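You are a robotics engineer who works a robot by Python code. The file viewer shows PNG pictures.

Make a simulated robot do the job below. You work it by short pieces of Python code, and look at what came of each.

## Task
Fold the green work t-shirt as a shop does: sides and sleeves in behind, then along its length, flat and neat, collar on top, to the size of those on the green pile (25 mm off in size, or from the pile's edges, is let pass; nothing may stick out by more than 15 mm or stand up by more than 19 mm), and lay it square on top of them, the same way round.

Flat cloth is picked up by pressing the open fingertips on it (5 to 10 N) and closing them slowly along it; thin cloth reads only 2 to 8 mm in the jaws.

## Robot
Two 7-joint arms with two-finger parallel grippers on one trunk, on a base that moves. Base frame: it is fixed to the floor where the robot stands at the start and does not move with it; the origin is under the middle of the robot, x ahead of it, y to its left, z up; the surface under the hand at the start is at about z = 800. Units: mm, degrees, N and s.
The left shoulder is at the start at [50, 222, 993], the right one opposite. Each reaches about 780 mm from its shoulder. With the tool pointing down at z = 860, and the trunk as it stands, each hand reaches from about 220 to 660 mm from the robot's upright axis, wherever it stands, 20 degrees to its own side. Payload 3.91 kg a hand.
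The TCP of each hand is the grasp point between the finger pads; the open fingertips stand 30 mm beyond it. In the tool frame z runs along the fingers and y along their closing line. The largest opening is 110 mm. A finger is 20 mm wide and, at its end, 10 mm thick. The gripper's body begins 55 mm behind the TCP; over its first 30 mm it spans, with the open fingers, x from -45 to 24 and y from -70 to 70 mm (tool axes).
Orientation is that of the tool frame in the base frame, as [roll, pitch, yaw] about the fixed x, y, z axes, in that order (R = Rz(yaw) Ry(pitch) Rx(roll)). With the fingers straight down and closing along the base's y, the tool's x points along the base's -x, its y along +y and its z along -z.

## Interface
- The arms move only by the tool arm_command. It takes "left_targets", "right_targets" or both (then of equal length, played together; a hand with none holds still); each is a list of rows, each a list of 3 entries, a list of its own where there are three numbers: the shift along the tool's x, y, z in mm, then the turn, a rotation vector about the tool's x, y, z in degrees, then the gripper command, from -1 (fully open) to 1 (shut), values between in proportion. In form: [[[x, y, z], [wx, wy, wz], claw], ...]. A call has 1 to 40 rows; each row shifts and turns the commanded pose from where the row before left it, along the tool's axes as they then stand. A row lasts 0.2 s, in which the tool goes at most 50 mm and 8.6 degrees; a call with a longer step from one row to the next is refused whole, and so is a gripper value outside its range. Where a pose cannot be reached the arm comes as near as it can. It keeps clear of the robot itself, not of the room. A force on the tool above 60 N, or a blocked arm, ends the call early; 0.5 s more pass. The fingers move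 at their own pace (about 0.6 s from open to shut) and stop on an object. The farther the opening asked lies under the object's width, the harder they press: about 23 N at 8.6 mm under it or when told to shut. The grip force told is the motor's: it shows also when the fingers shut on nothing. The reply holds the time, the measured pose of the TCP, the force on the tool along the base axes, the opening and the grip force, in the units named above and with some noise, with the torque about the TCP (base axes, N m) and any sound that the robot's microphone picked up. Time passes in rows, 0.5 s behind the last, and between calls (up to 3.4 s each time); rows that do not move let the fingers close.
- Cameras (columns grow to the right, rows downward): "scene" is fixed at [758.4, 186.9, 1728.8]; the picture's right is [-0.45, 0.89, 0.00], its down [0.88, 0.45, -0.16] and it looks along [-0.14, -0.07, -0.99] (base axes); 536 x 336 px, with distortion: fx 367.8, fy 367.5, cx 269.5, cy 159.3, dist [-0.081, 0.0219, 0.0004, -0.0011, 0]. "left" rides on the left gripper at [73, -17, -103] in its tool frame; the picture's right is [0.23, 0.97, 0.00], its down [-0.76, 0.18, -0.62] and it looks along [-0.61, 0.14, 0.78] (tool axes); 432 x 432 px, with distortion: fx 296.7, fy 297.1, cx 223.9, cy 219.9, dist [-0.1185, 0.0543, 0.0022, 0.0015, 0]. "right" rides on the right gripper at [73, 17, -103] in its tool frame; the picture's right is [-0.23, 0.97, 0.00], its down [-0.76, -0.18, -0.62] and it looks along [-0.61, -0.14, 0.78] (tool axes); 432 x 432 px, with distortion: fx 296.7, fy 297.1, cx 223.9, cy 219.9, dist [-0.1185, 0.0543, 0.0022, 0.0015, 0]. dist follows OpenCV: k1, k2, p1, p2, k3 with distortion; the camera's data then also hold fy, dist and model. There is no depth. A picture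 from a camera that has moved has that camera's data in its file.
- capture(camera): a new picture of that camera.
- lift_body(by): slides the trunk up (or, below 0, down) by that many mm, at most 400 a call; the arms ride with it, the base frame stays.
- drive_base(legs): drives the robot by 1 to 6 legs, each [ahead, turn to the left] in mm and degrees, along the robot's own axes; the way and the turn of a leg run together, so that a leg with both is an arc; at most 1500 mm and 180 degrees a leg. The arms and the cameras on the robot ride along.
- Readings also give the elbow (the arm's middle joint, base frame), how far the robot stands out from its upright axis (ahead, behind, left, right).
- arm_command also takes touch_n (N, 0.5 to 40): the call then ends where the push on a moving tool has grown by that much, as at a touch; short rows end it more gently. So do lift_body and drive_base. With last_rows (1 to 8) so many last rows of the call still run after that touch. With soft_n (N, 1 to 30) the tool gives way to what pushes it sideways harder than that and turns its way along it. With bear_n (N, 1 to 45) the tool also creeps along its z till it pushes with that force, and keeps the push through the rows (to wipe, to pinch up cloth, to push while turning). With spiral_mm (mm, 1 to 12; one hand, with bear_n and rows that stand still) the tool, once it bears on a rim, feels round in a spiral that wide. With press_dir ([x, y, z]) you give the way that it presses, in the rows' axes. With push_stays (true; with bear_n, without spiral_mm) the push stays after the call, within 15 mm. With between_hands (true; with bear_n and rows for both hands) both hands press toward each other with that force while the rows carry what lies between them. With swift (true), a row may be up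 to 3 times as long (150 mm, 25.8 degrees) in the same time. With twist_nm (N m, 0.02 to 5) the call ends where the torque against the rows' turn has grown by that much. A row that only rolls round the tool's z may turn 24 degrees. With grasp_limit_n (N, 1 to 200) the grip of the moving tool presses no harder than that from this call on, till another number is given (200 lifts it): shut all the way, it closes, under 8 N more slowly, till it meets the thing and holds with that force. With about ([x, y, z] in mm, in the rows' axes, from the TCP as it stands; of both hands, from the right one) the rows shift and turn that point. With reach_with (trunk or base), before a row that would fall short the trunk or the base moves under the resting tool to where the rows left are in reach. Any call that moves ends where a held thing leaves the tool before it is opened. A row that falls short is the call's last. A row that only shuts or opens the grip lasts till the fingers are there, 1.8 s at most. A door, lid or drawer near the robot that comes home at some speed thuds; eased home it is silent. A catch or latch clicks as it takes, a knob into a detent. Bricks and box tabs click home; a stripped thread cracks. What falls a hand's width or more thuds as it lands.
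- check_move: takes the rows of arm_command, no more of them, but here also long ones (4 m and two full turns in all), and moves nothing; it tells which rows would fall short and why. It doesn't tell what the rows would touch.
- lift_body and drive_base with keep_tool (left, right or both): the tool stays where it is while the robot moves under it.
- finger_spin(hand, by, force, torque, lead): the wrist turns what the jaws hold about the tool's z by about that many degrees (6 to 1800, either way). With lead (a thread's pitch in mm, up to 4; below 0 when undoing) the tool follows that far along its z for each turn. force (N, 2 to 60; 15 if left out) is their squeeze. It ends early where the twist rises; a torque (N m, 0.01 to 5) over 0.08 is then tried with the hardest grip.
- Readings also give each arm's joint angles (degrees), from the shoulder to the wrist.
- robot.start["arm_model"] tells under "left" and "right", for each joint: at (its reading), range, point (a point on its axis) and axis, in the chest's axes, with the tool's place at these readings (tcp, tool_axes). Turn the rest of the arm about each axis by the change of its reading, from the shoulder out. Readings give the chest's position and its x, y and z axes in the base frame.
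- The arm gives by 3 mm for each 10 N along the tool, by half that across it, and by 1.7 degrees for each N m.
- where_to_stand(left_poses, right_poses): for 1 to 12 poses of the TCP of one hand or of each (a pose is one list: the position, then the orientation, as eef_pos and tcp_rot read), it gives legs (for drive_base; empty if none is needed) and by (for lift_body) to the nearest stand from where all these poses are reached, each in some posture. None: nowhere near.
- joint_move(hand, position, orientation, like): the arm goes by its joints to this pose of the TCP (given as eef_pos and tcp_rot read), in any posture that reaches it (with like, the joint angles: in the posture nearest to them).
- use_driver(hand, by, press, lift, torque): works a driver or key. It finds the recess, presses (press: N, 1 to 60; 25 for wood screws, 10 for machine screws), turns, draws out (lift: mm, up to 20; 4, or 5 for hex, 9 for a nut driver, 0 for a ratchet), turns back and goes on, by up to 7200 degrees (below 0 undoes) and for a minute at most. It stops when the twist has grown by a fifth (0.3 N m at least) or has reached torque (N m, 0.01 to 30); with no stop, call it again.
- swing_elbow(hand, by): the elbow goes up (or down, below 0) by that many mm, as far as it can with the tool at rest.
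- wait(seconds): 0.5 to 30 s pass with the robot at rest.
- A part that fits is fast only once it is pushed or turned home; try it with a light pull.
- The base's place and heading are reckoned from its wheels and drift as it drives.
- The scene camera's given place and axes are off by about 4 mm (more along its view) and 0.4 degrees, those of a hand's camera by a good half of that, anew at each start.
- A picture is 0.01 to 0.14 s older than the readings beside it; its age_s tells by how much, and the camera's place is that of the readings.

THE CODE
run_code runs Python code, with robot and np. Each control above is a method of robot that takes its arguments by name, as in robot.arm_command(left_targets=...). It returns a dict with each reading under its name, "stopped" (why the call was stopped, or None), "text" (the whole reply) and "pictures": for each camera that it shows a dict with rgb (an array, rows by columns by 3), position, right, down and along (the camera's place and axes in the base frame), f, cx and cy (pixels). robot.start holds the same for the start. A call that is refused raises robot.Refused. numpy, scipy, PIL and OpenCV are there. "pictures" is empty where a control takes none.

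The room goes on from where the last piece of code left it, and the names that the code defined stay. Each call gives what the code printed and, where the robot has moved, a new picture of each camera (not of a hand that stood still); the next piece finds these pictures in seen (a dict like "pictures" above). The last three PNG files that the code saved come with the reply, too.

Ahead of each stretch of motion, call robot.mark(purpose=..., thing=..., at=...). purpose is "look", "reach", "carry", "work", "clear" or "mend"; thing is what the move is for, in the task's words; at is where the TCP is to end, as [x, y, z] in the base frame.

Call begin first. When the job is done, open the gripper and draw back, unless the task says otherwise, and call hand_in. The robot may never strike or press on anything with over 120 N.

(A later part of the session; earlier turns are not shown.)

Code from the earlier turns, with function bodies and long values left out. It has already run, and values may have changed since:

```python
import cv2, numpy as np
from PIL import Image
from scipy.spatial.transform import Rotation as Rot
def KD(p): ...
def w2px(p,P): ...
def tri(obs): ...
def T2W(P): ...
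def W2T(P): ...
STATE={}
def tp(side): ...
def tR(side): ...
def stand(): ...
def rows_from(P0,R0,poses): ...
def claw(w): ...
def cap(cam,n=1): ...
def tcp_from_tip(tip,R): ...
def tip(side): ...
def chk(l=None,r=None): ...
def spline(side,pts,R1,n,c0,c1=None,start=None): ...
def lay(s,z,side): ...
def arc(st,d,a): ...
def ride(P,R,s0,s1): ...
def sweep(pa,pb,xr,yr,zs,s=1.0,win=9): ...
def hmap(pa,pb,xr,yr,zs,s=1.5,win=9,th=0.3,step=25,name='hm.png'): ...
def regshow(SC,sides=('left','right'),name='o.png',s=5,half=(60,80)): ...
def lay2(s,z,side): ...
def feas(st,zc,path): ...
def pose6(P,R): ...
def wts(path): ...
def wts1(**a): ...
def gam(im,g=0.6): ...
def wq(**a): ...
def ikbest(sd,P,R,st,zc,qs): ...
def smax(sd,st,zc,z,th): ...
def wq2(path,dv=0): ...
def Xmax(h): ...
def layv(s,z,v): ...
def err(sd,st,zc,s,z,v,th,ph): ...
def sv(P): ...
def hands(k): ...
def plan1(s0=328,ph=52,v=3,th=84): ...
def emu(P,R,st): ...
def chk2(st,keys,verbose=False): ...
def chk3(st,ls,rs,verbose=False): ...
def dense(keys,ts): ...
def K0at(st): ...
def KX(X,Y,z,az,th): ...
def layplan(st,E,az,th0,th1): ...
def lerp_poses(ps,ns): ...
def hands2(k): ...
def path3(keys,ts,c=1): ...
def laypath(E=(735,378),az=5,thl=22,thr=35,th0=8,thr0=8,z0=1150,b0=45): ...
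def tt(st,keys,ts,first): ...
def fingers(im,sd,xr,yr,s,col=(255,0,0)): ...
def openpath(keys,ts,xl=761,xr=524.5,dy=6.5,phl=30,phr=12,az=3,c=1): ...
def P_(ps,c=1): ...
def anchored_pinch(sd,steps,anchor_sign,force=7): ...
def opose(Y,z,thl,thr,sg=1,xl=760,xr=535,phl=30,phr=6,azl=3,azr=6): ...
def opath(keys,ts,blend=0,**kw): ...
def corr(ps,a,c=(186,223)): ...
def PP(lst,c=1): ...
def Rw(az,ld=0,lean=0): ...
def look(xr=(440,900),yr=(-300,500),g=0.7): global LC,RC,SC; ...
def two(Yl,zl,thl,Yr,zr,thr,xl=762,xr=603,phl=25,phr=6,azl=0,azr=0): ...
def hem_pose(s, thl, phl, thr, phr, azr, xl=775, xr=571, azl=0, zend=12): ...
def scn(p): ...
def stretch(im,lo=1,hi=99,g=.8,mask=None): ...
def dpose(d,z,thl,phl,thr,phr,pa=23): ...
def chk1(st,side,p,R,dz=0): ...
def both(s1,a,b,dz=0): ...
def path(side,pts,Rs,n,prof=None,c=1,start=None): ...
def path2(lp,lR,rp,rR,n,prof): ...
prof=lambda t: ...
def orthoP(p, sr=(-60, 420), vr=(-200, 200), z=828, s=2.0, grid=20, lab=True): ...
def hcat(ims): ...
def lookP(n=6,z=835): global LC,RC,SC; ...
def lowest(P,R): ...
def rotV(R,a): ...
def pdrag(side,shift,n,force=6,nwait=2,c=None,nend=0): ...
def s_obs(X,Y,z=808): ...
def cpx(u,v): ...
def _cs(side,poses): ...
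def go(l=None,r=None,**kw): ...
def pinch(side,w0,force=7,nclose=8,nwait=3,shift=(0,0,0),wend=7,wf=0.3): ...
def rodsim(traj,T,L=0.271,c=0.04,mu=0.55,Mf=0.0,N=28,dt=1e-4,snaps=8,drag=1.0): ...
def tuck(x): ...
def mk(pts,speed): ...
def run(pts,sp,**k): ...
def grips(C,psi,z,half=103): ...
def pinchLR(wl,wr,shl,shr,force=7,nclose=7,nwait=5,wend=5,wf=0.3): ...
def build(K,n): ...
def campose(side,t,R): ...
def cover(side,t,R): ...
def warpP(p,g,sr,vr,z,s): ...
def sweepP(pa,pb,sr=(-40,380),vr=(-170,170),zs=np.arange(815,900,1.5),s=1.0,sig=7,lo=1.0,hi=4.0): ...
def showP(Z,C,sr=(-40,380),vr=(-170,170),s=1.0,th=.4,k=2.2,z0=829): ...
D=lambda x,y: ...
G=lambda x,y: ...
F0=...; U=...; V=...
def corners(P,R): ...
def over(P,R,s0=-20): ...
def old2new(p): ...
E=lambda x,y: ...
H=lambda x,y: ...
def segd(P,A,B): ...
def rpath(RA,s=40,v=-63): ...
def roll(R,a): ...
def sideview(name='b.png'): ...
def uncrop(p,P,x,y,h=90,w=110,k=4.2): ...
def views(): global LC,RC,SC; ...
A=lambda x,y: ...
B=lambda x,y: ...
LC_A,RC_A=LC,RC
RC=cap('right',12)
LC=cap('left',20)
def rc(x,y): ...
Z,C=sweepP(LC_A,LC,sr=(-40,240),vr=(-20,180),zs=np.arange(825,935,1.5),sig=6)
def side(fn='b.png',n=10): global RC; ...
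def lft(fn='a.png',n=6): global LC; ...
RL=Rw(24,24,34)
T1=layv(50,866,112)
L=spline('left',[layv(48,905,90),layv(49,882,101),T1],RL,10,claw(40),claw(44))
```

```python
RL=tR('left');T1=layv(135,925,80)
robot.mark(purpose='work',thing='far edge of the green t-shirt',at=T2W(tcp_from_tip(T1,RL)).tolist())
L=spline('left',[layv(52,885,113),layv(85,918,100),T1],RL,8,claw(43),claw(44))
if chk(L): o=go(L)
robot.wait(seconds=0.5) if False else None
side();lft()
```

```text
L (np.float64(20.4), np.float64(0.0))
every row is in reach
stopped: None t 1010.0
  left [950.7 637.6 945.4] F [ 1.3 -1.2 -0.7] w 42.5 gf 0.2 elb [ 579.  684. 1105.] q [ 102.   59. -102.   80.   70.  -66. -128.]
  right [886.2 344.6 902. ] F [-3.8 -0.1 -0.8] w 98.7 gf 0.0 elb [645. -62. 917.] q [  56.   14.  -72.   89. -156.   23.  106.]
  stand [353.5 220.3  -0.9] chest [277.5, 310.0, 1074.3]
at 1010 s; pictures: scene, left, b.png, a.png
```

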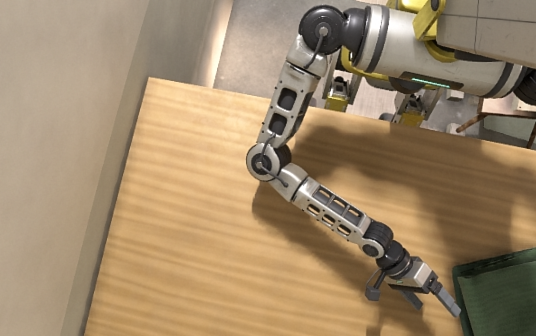

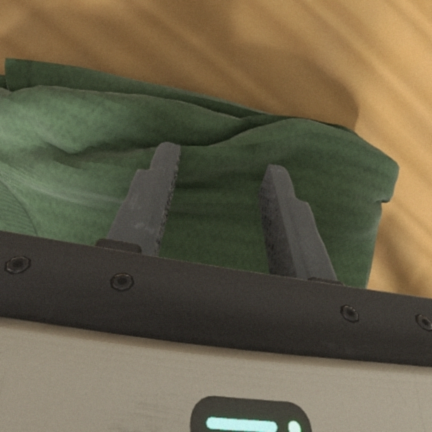

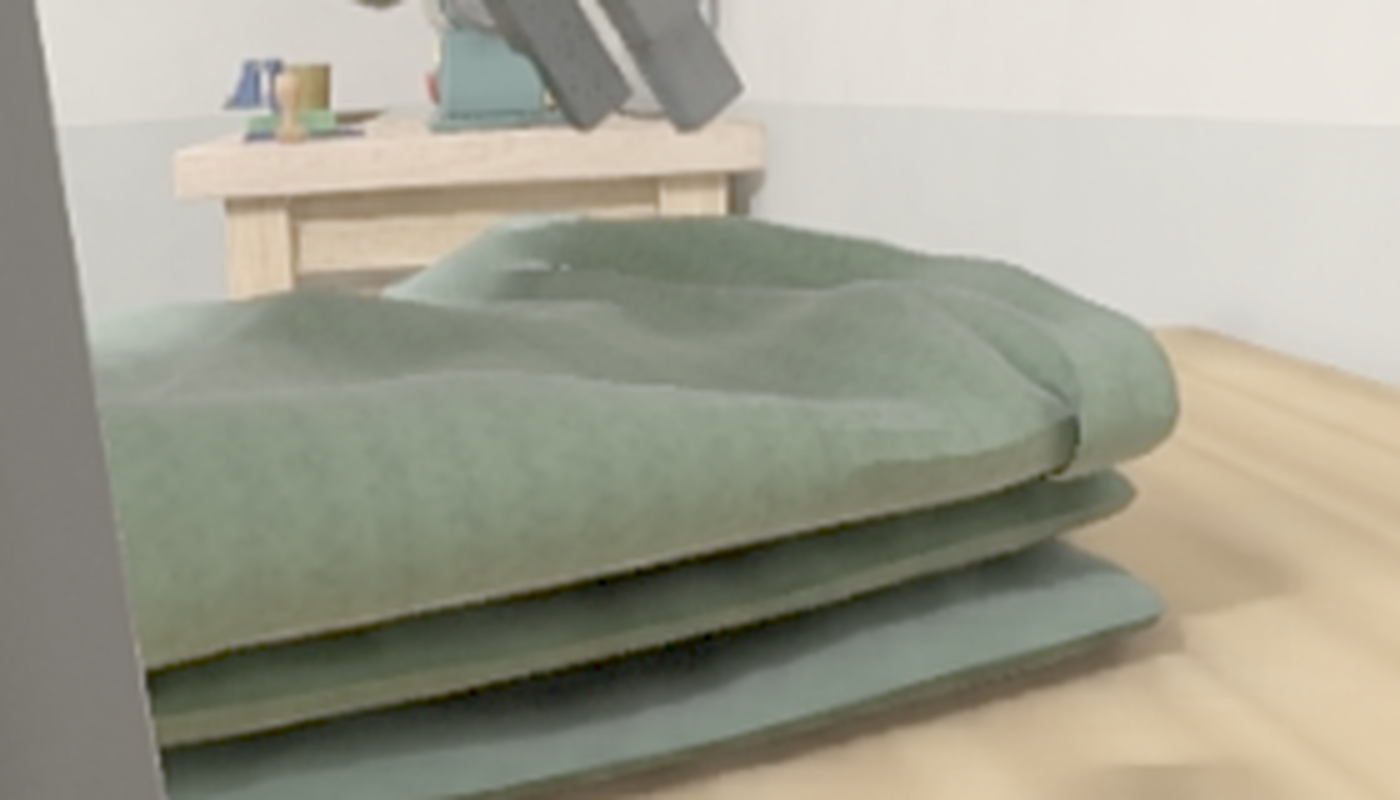

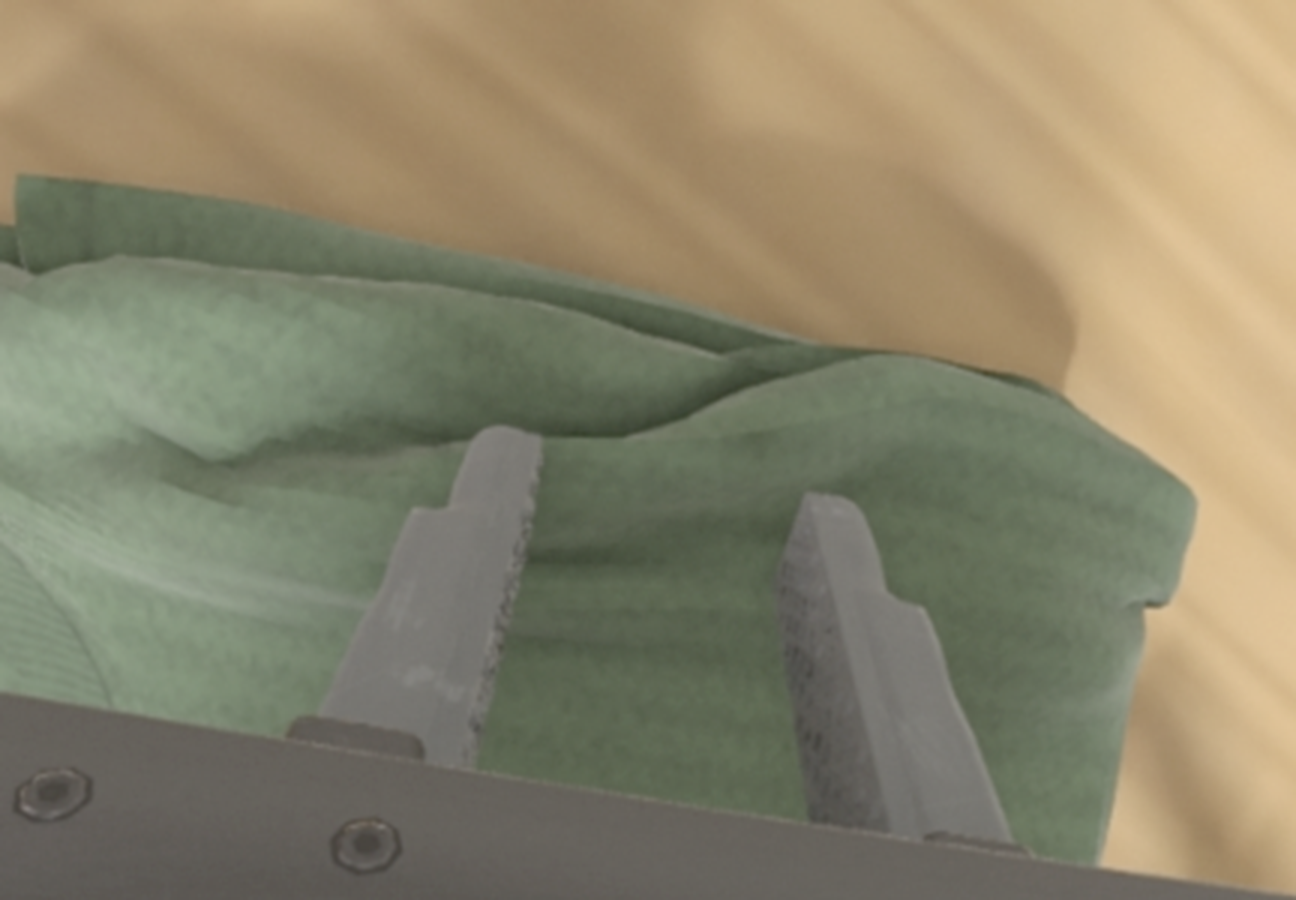

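```python
def elev(p,a,b,zr=(810,920),s=4,g=.45,lab=0):
    # vertical plane through (s,v)=a..b
    a=np.array(a,float);b=np.array(b,float);Ln=np.linalg.norm(b-a)
    tt=np.arange(0,Ln,1/s);zz=np.arange(zr[1],zr[0],-1/s);T,Zz=np.meshgrid(tt,zz)
    SV=a+(b-a)*(T/Ln)[...,None]
    P=F0+SV[...,0:1]*U+SV[...,1:2]*V+Zz[...,None]*np.array([0,0,1.])
    Pw=P.reshape(-1,3)@Rot.from_euler('z',16.2,degrees=True).as_matrix().T
    uv=w2px(p,Pw).reshape(T.shape+(2,)).astype(np.float32)
    im=gam(cv2.remap(p['rgb'],uv[...,0],uv[...,1],cv2.INTER_CUBIC),g);ov=im.copy()
    for z in range(zr[0],zr[1],10):
        y=int((zr[1]-z)*s);cv2.line(ov,(0,y),(im.shape[1],y),(255,255,255),1)
    im=cv2.addWeighted(ov,.3,im,.7,0)
    for z in range(zr[0]+10,zr[1],10): cv2.putText(im,str(z),(2,int((zr[1]-z)*s)-1),0,.42,(255,0,0),1)
    for t in np.arange(0,Ln,20):
        x=a+(b-a)*t/Ln;cv2.putText(im,str(int(round(x[lab]))),(int(t*s),12),0,.42,(255,0,0),1)
    return im
def elevs(p,fn='c.png'):
    A=elev(p,(360,100),(-40,100));B=elev(p,(20,-140),(20,180),lab=1)
    Wd=max(A.shape[1],B.shape[1])
    Image.fromarray(np.vstack([np.pad(x,((0,4),(0,Wd-x.shape[1]),(0,0))) for x in(A,B)])).save(fn)
RC=cap('right',20);elevs(RC)
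LC=cap('left',12);LC_C=LC
Image.fromarray(gam(orthoP(LC,sr=(-40,340),vr=(0,180),z=870,s=4),.6)).save('a.png')
```

```text
at 1010 s; pictures: c.png, a.png
```

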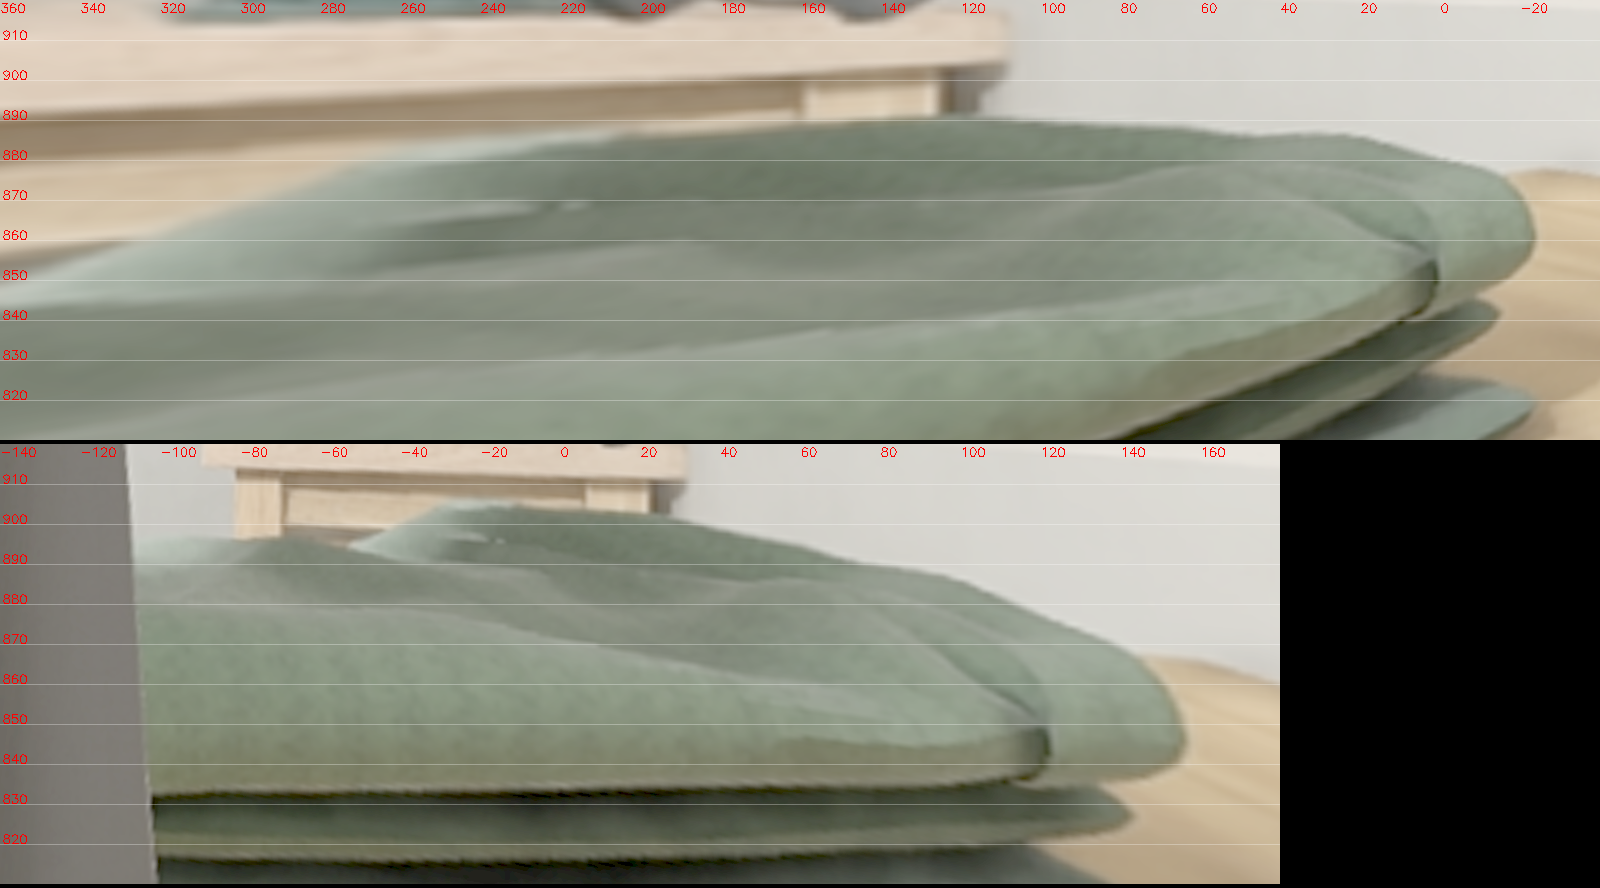

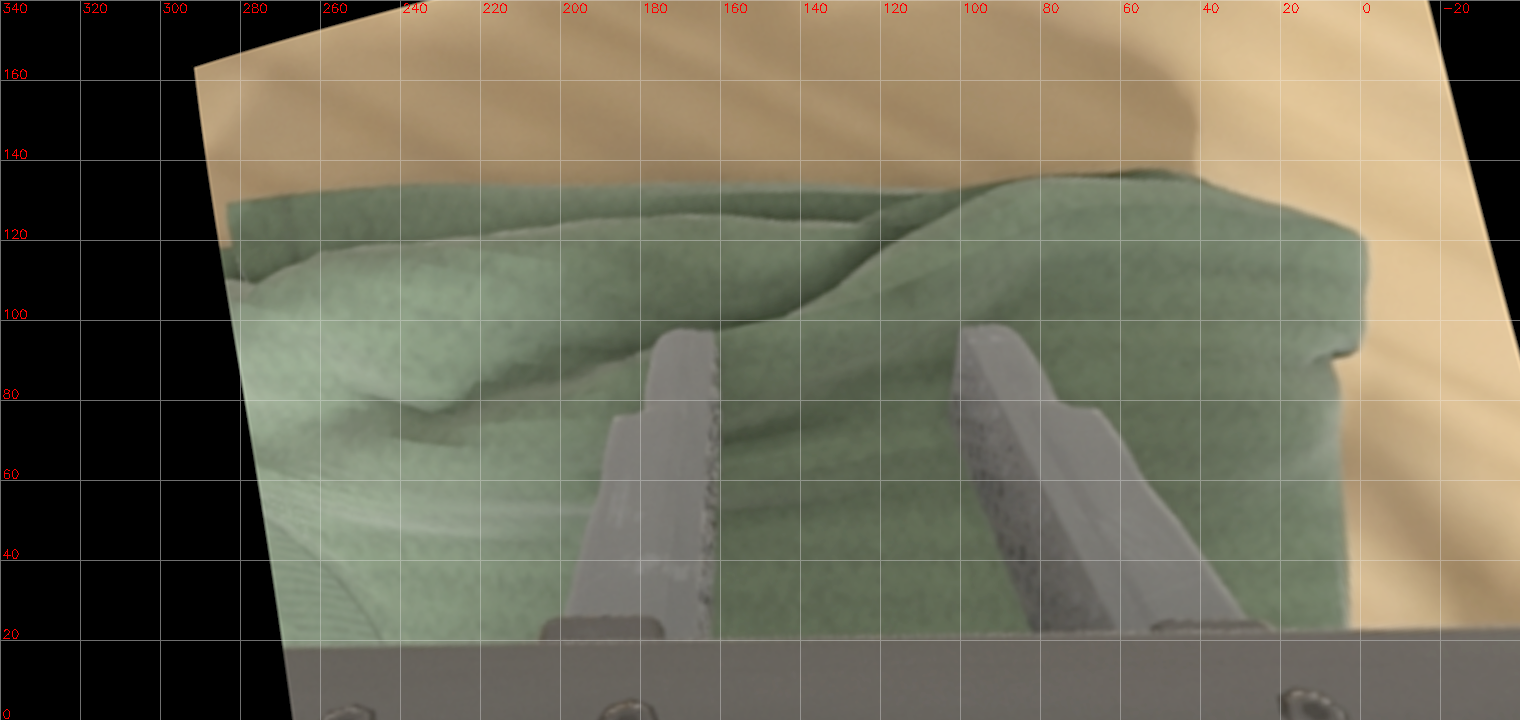

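```python
RL=Rw(30,28,36);T1=layv(285,925,100)
robot.mark(purpose='reach',thing='far shoulder of the green t-shirt',at=T2W(tcp_from_tip(T1,RL)).tolist())
L=spline('left',[layv(210,928,90),T1],RL,8,claw(43),claw(50))
if chk(L): o=go(L)
lft(n=16);LC_D=LC
Image.fromarray(gam(orthoP(LC,sr=(100,400),vr=(0,180),z=865,s=4.5),.6)).save('b.png')
Z,C=sweepP(LC_C,LC,sr=(100,340),vr=(10,160),zs=np.arange(825,905,1.),sig=5)
Image.fromarray(showP(Z,C,sr=(100,340),vr=(10,160),k=5,z0=839,th=.35)).save('c.png')
```

```text
L (np.float64(22.3), np.float64(0.92))
every row is in reach
stopped: None t 1012.0
  left [909.7 782.1 949.1] F [1.7 0.4 0.7] w 48.8 gf 0.1 elb [ 522.  716. 1094.] q [ 101.   71. -100.   72.   74.  -61. -144.]
  right [886.2 344.8 902. ] F [-3.2  0.1 -1.3] w 98.7 gf 0.1 elb [645. -62. 917.] q [  56.   14.  -72.   89. -156.   22.  106.]
  stand [353.5 220.3  -0.9] chest [277.5, 310.1, 1075.0]
at 1012 s; pictures: scene, left, a.png, b.png, c.png
```

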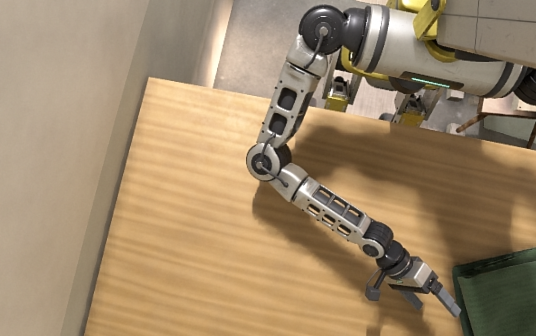

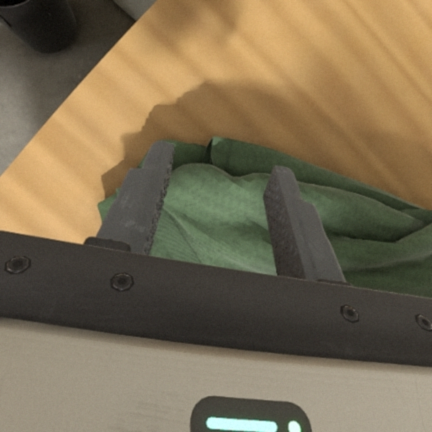

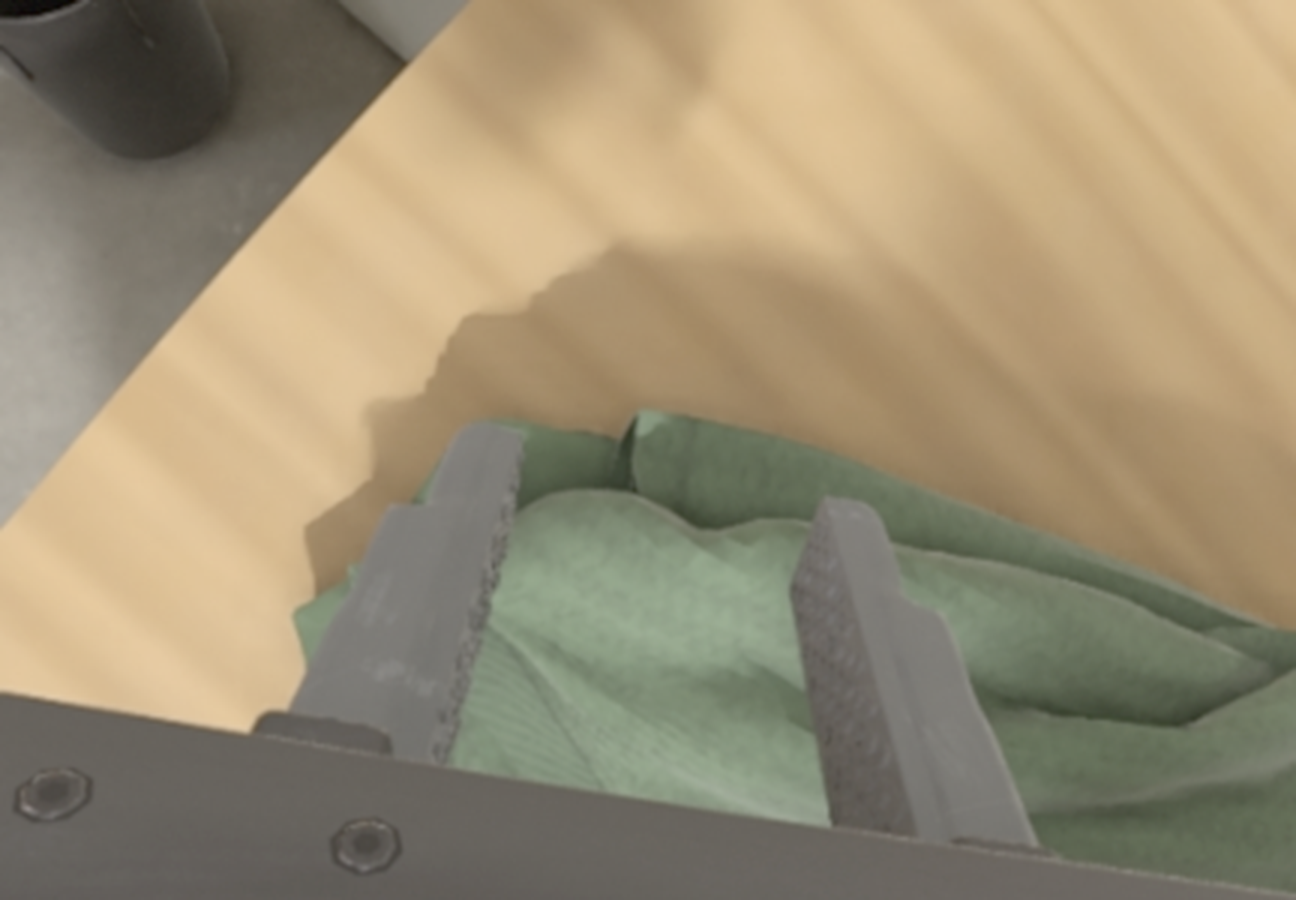

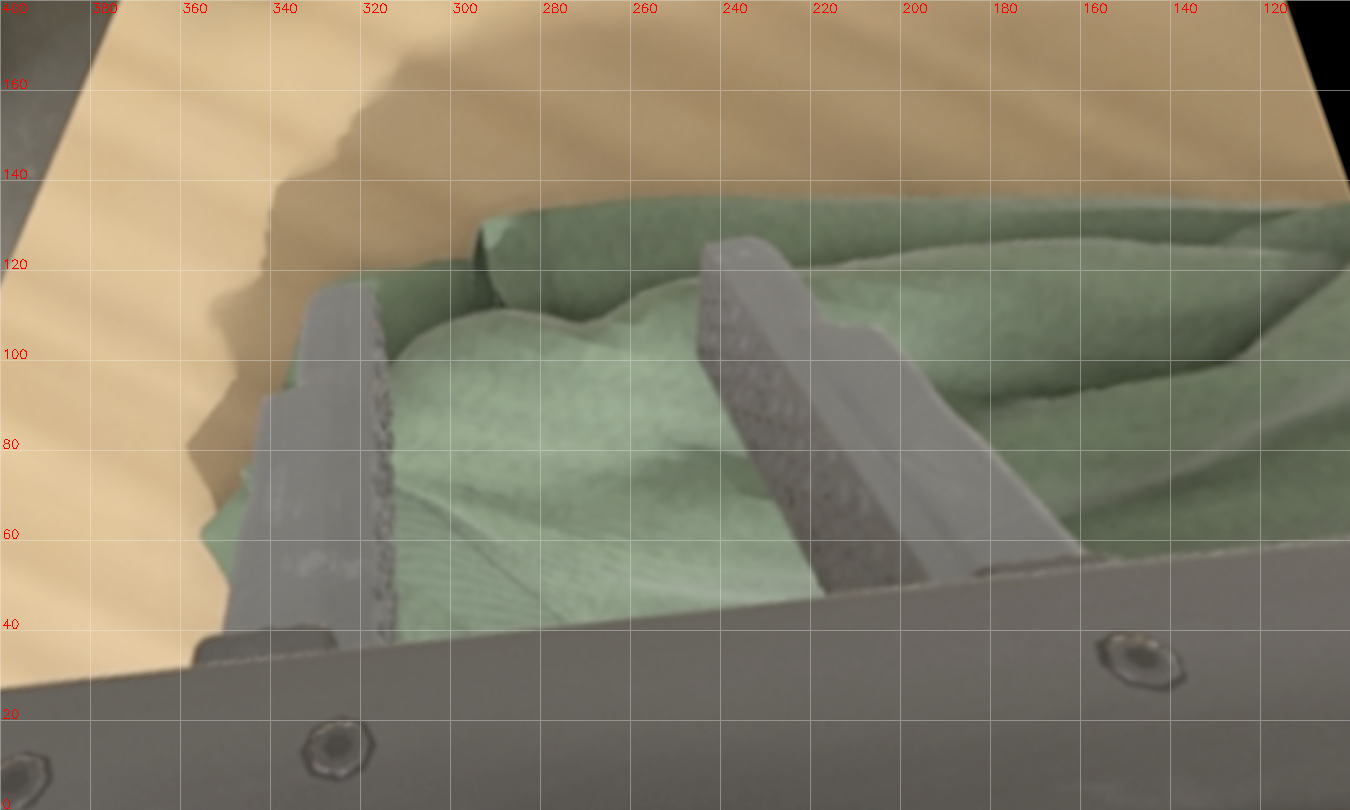

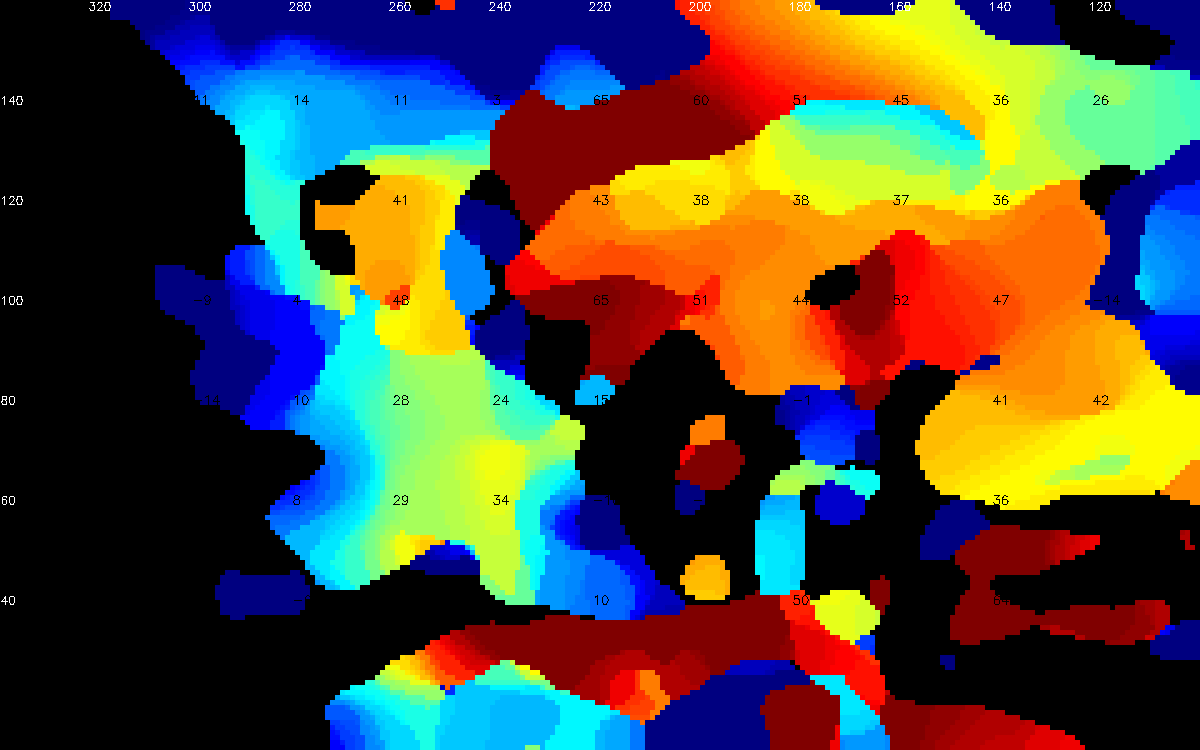

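```python
def pat(side_,s,v,w,R,force=9,zup=900,z1=864,dv=8,ds=0,n=None,nend=3,name='far edge of the green t-shirt',shift=None):
    t0=tip(side_);a=sv(t0);T1=layv(s,z1,v)
    robot.mark(purpose='work',thing=name,at=T2W(tcp_from_tip(T1,R)).tolist())
    pts=[]
    d=np.hypot(s-a[0],v-a[1])
    if a[2]<zup-12:
        pts.append(layv(a[0]+0.08*(s-a[0]),a[2]+0.65*(zup-a[2]),a[1]+0.08*(v-a[1])))
        pts.append(layv((a[0]+s)/2,zup,(a[1]+v-dv)/2))
    pts+=[layv(s-ds-0.08*(s-a[0]),z1+0.65*(zup-z1),v-dv),T1]
    ang=np.degrees(np.linalg.norm(Rot.from_matrix(tR(side_).T@R).as_rotvec()))
    n=n or int(max(7,(d+80)/16,ang/5.5))
    pl=spline(side_,pts,R,n,claw(STATE[side_+'_width']),claw(w))
    k={'l':pl} if side_=='left' else {'r':pl}
    t=robot.check_move(**{side_+'_targets':rows_from(tp(side_),tR(side_),pl)})['text']
    if not t.startswith('every row is in reach'): print(t);return False
    import io,contextlib
    with contextlib.redirect_stdout(io.StringIO()):
        o=go(**k)
        o=pdrag(side_,np.zeros(3) if shift is None else shift,2,force=force,nwait=4,c=claw(w),nend=nend)
    print('pat',sv(tip(side_)).round(1),W2T(STATE[side_+'_wrist_force']).round(1),o.get('stopped'));return True
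for s,v in [(265,112),(230,116),(145,120),(115,120)]:
    print(s,v,[(l,chk1(stand(),'left',layv(s,853,v),Rw(24,24,l))[0]) for l in(15,20,25,30)])
```

```text
265 112 [(15, 0), (20, 0), (25, 0), (30, 0)]
230 116 [(15, 0), (20, 0), (25, 0), (30, 0)]
145 120 [(15, 0), (20, 0), (25, 0), (30, 0)]
115 120 [(15, 0), (20, 0), (25, 0), (30, 0)]
at 1012 s; pictures: scene
```

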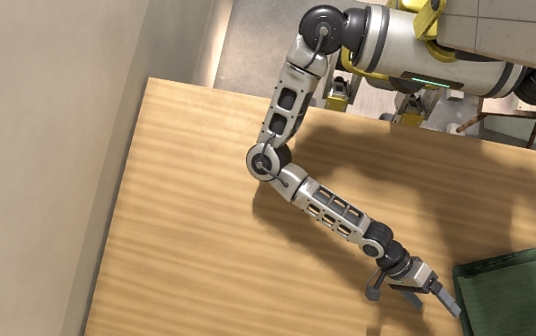

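```python
RP=Rw(23,23,20)
pat('left',255,111,48,RP)
side();lft()
```

```text
pat [255.  111.2 851.9] [-0.1  0.1  7.3] None
at 1016 s; pictures: scene, left, b.png, a.png
```

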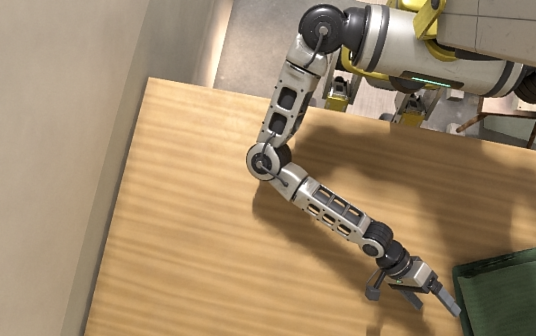

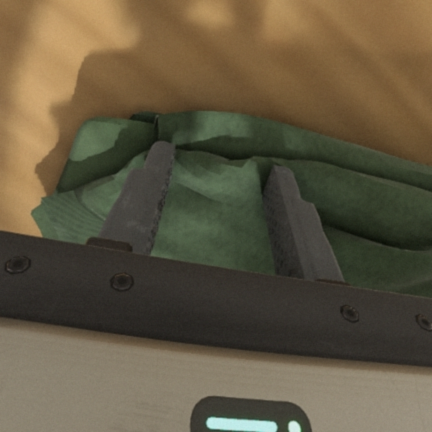

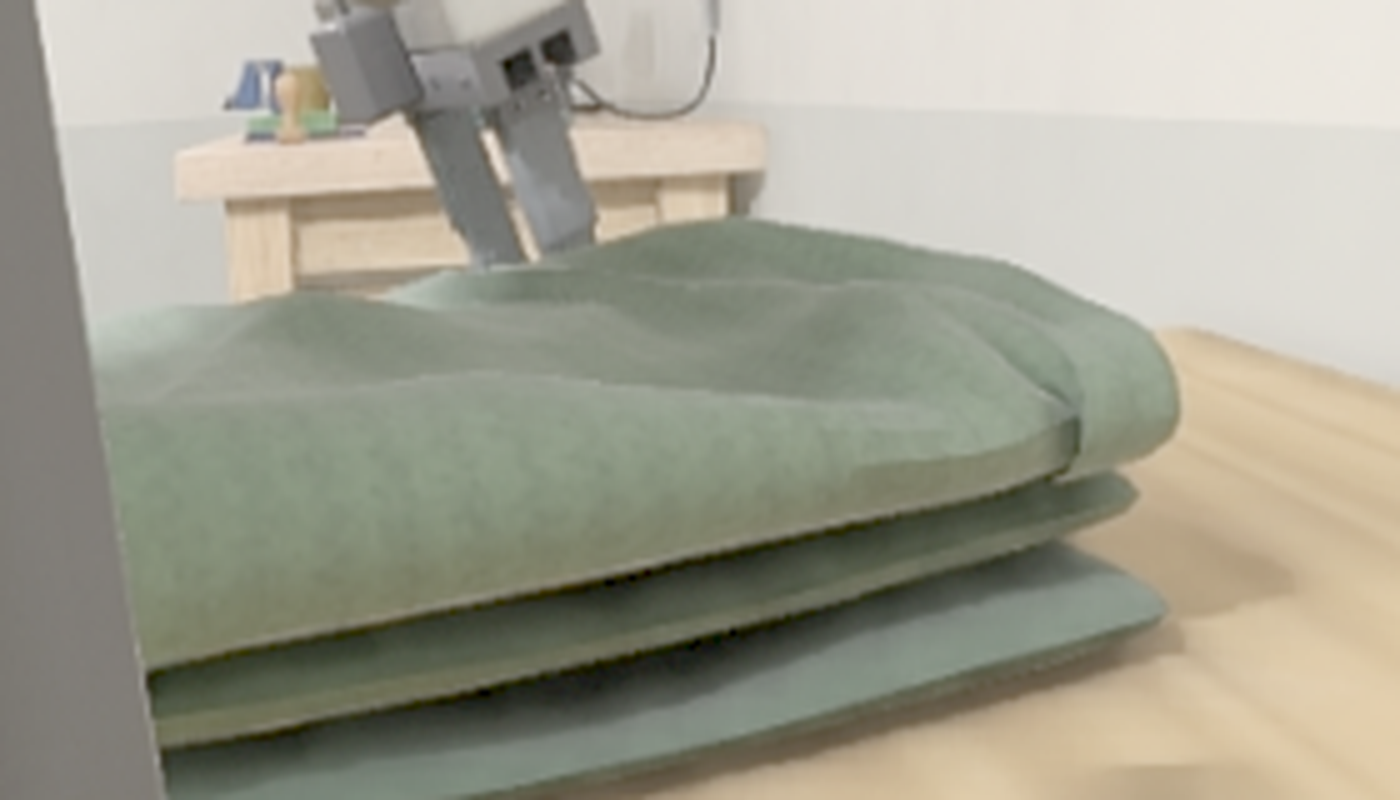

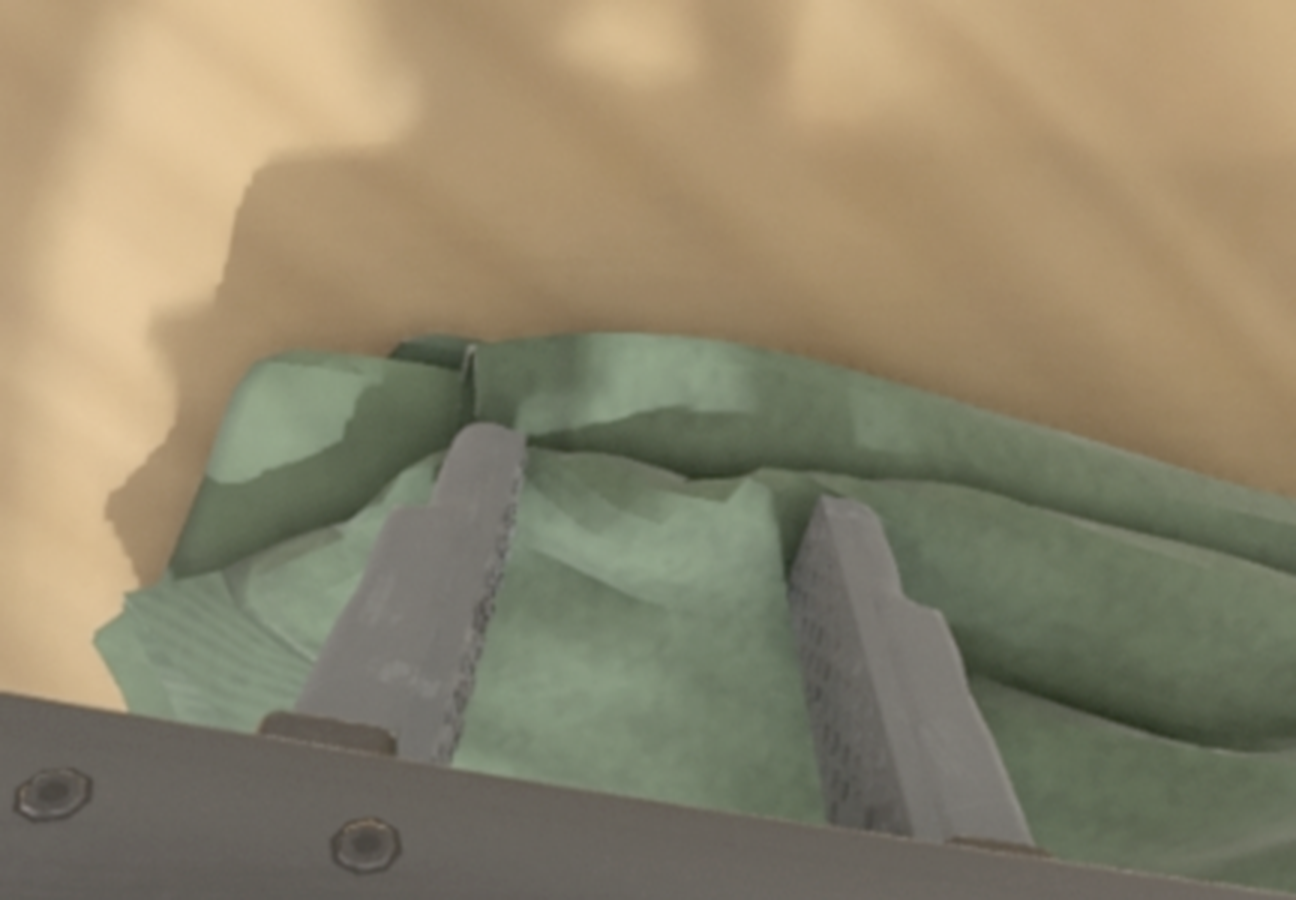

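```python
pat('left',168,114,48,RP,dv=12,zup=905)
side();lft()
```

```text
pat [168.2 112.8 854.8] [ 0.3 -0.2  8.7] None
at 1021 s; pictures: scene, left, b.png, a.png
```

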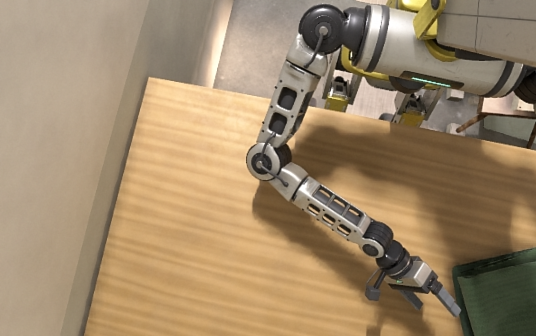

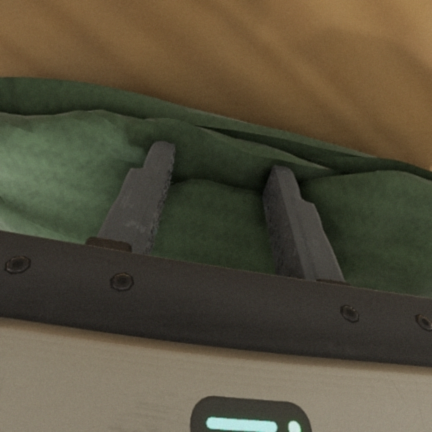

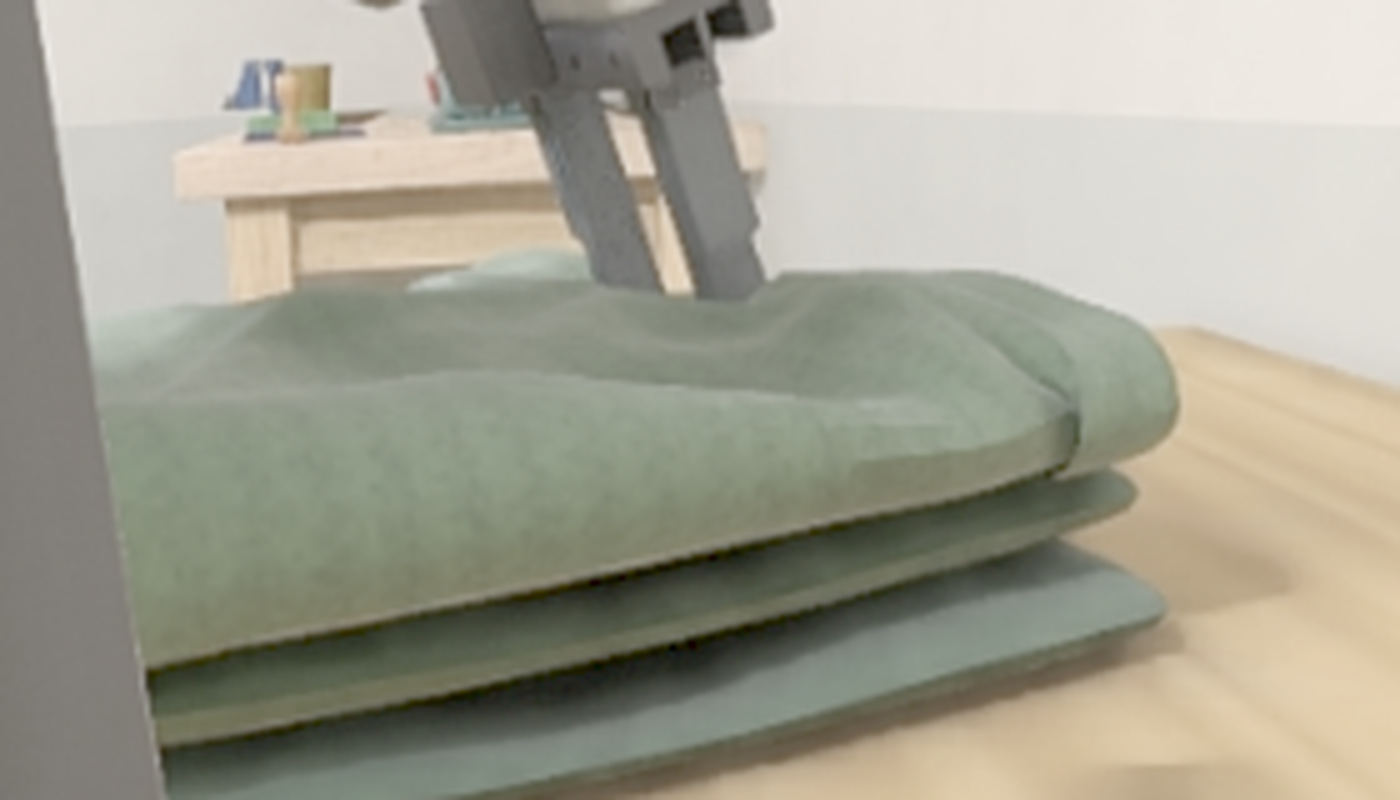

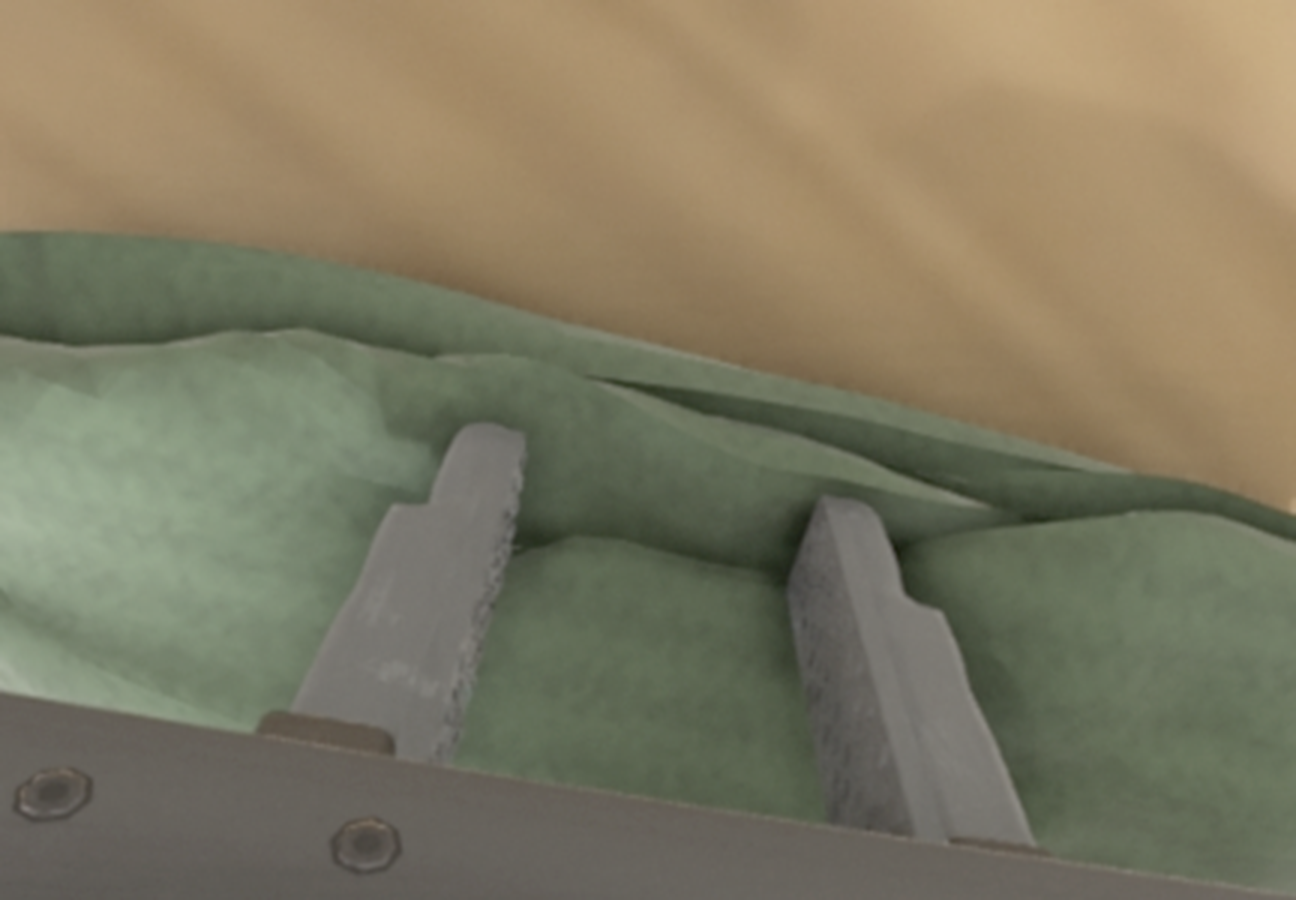

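```python
pat('left',78,123,48,RP,dv=8,zup=905)
side();lft()
```

```text
pat [ 78.3 122.6 855.1] [1.2 0.9 8.6] None
at 1025 s; pictures: scene, left, b.png, a.png
```

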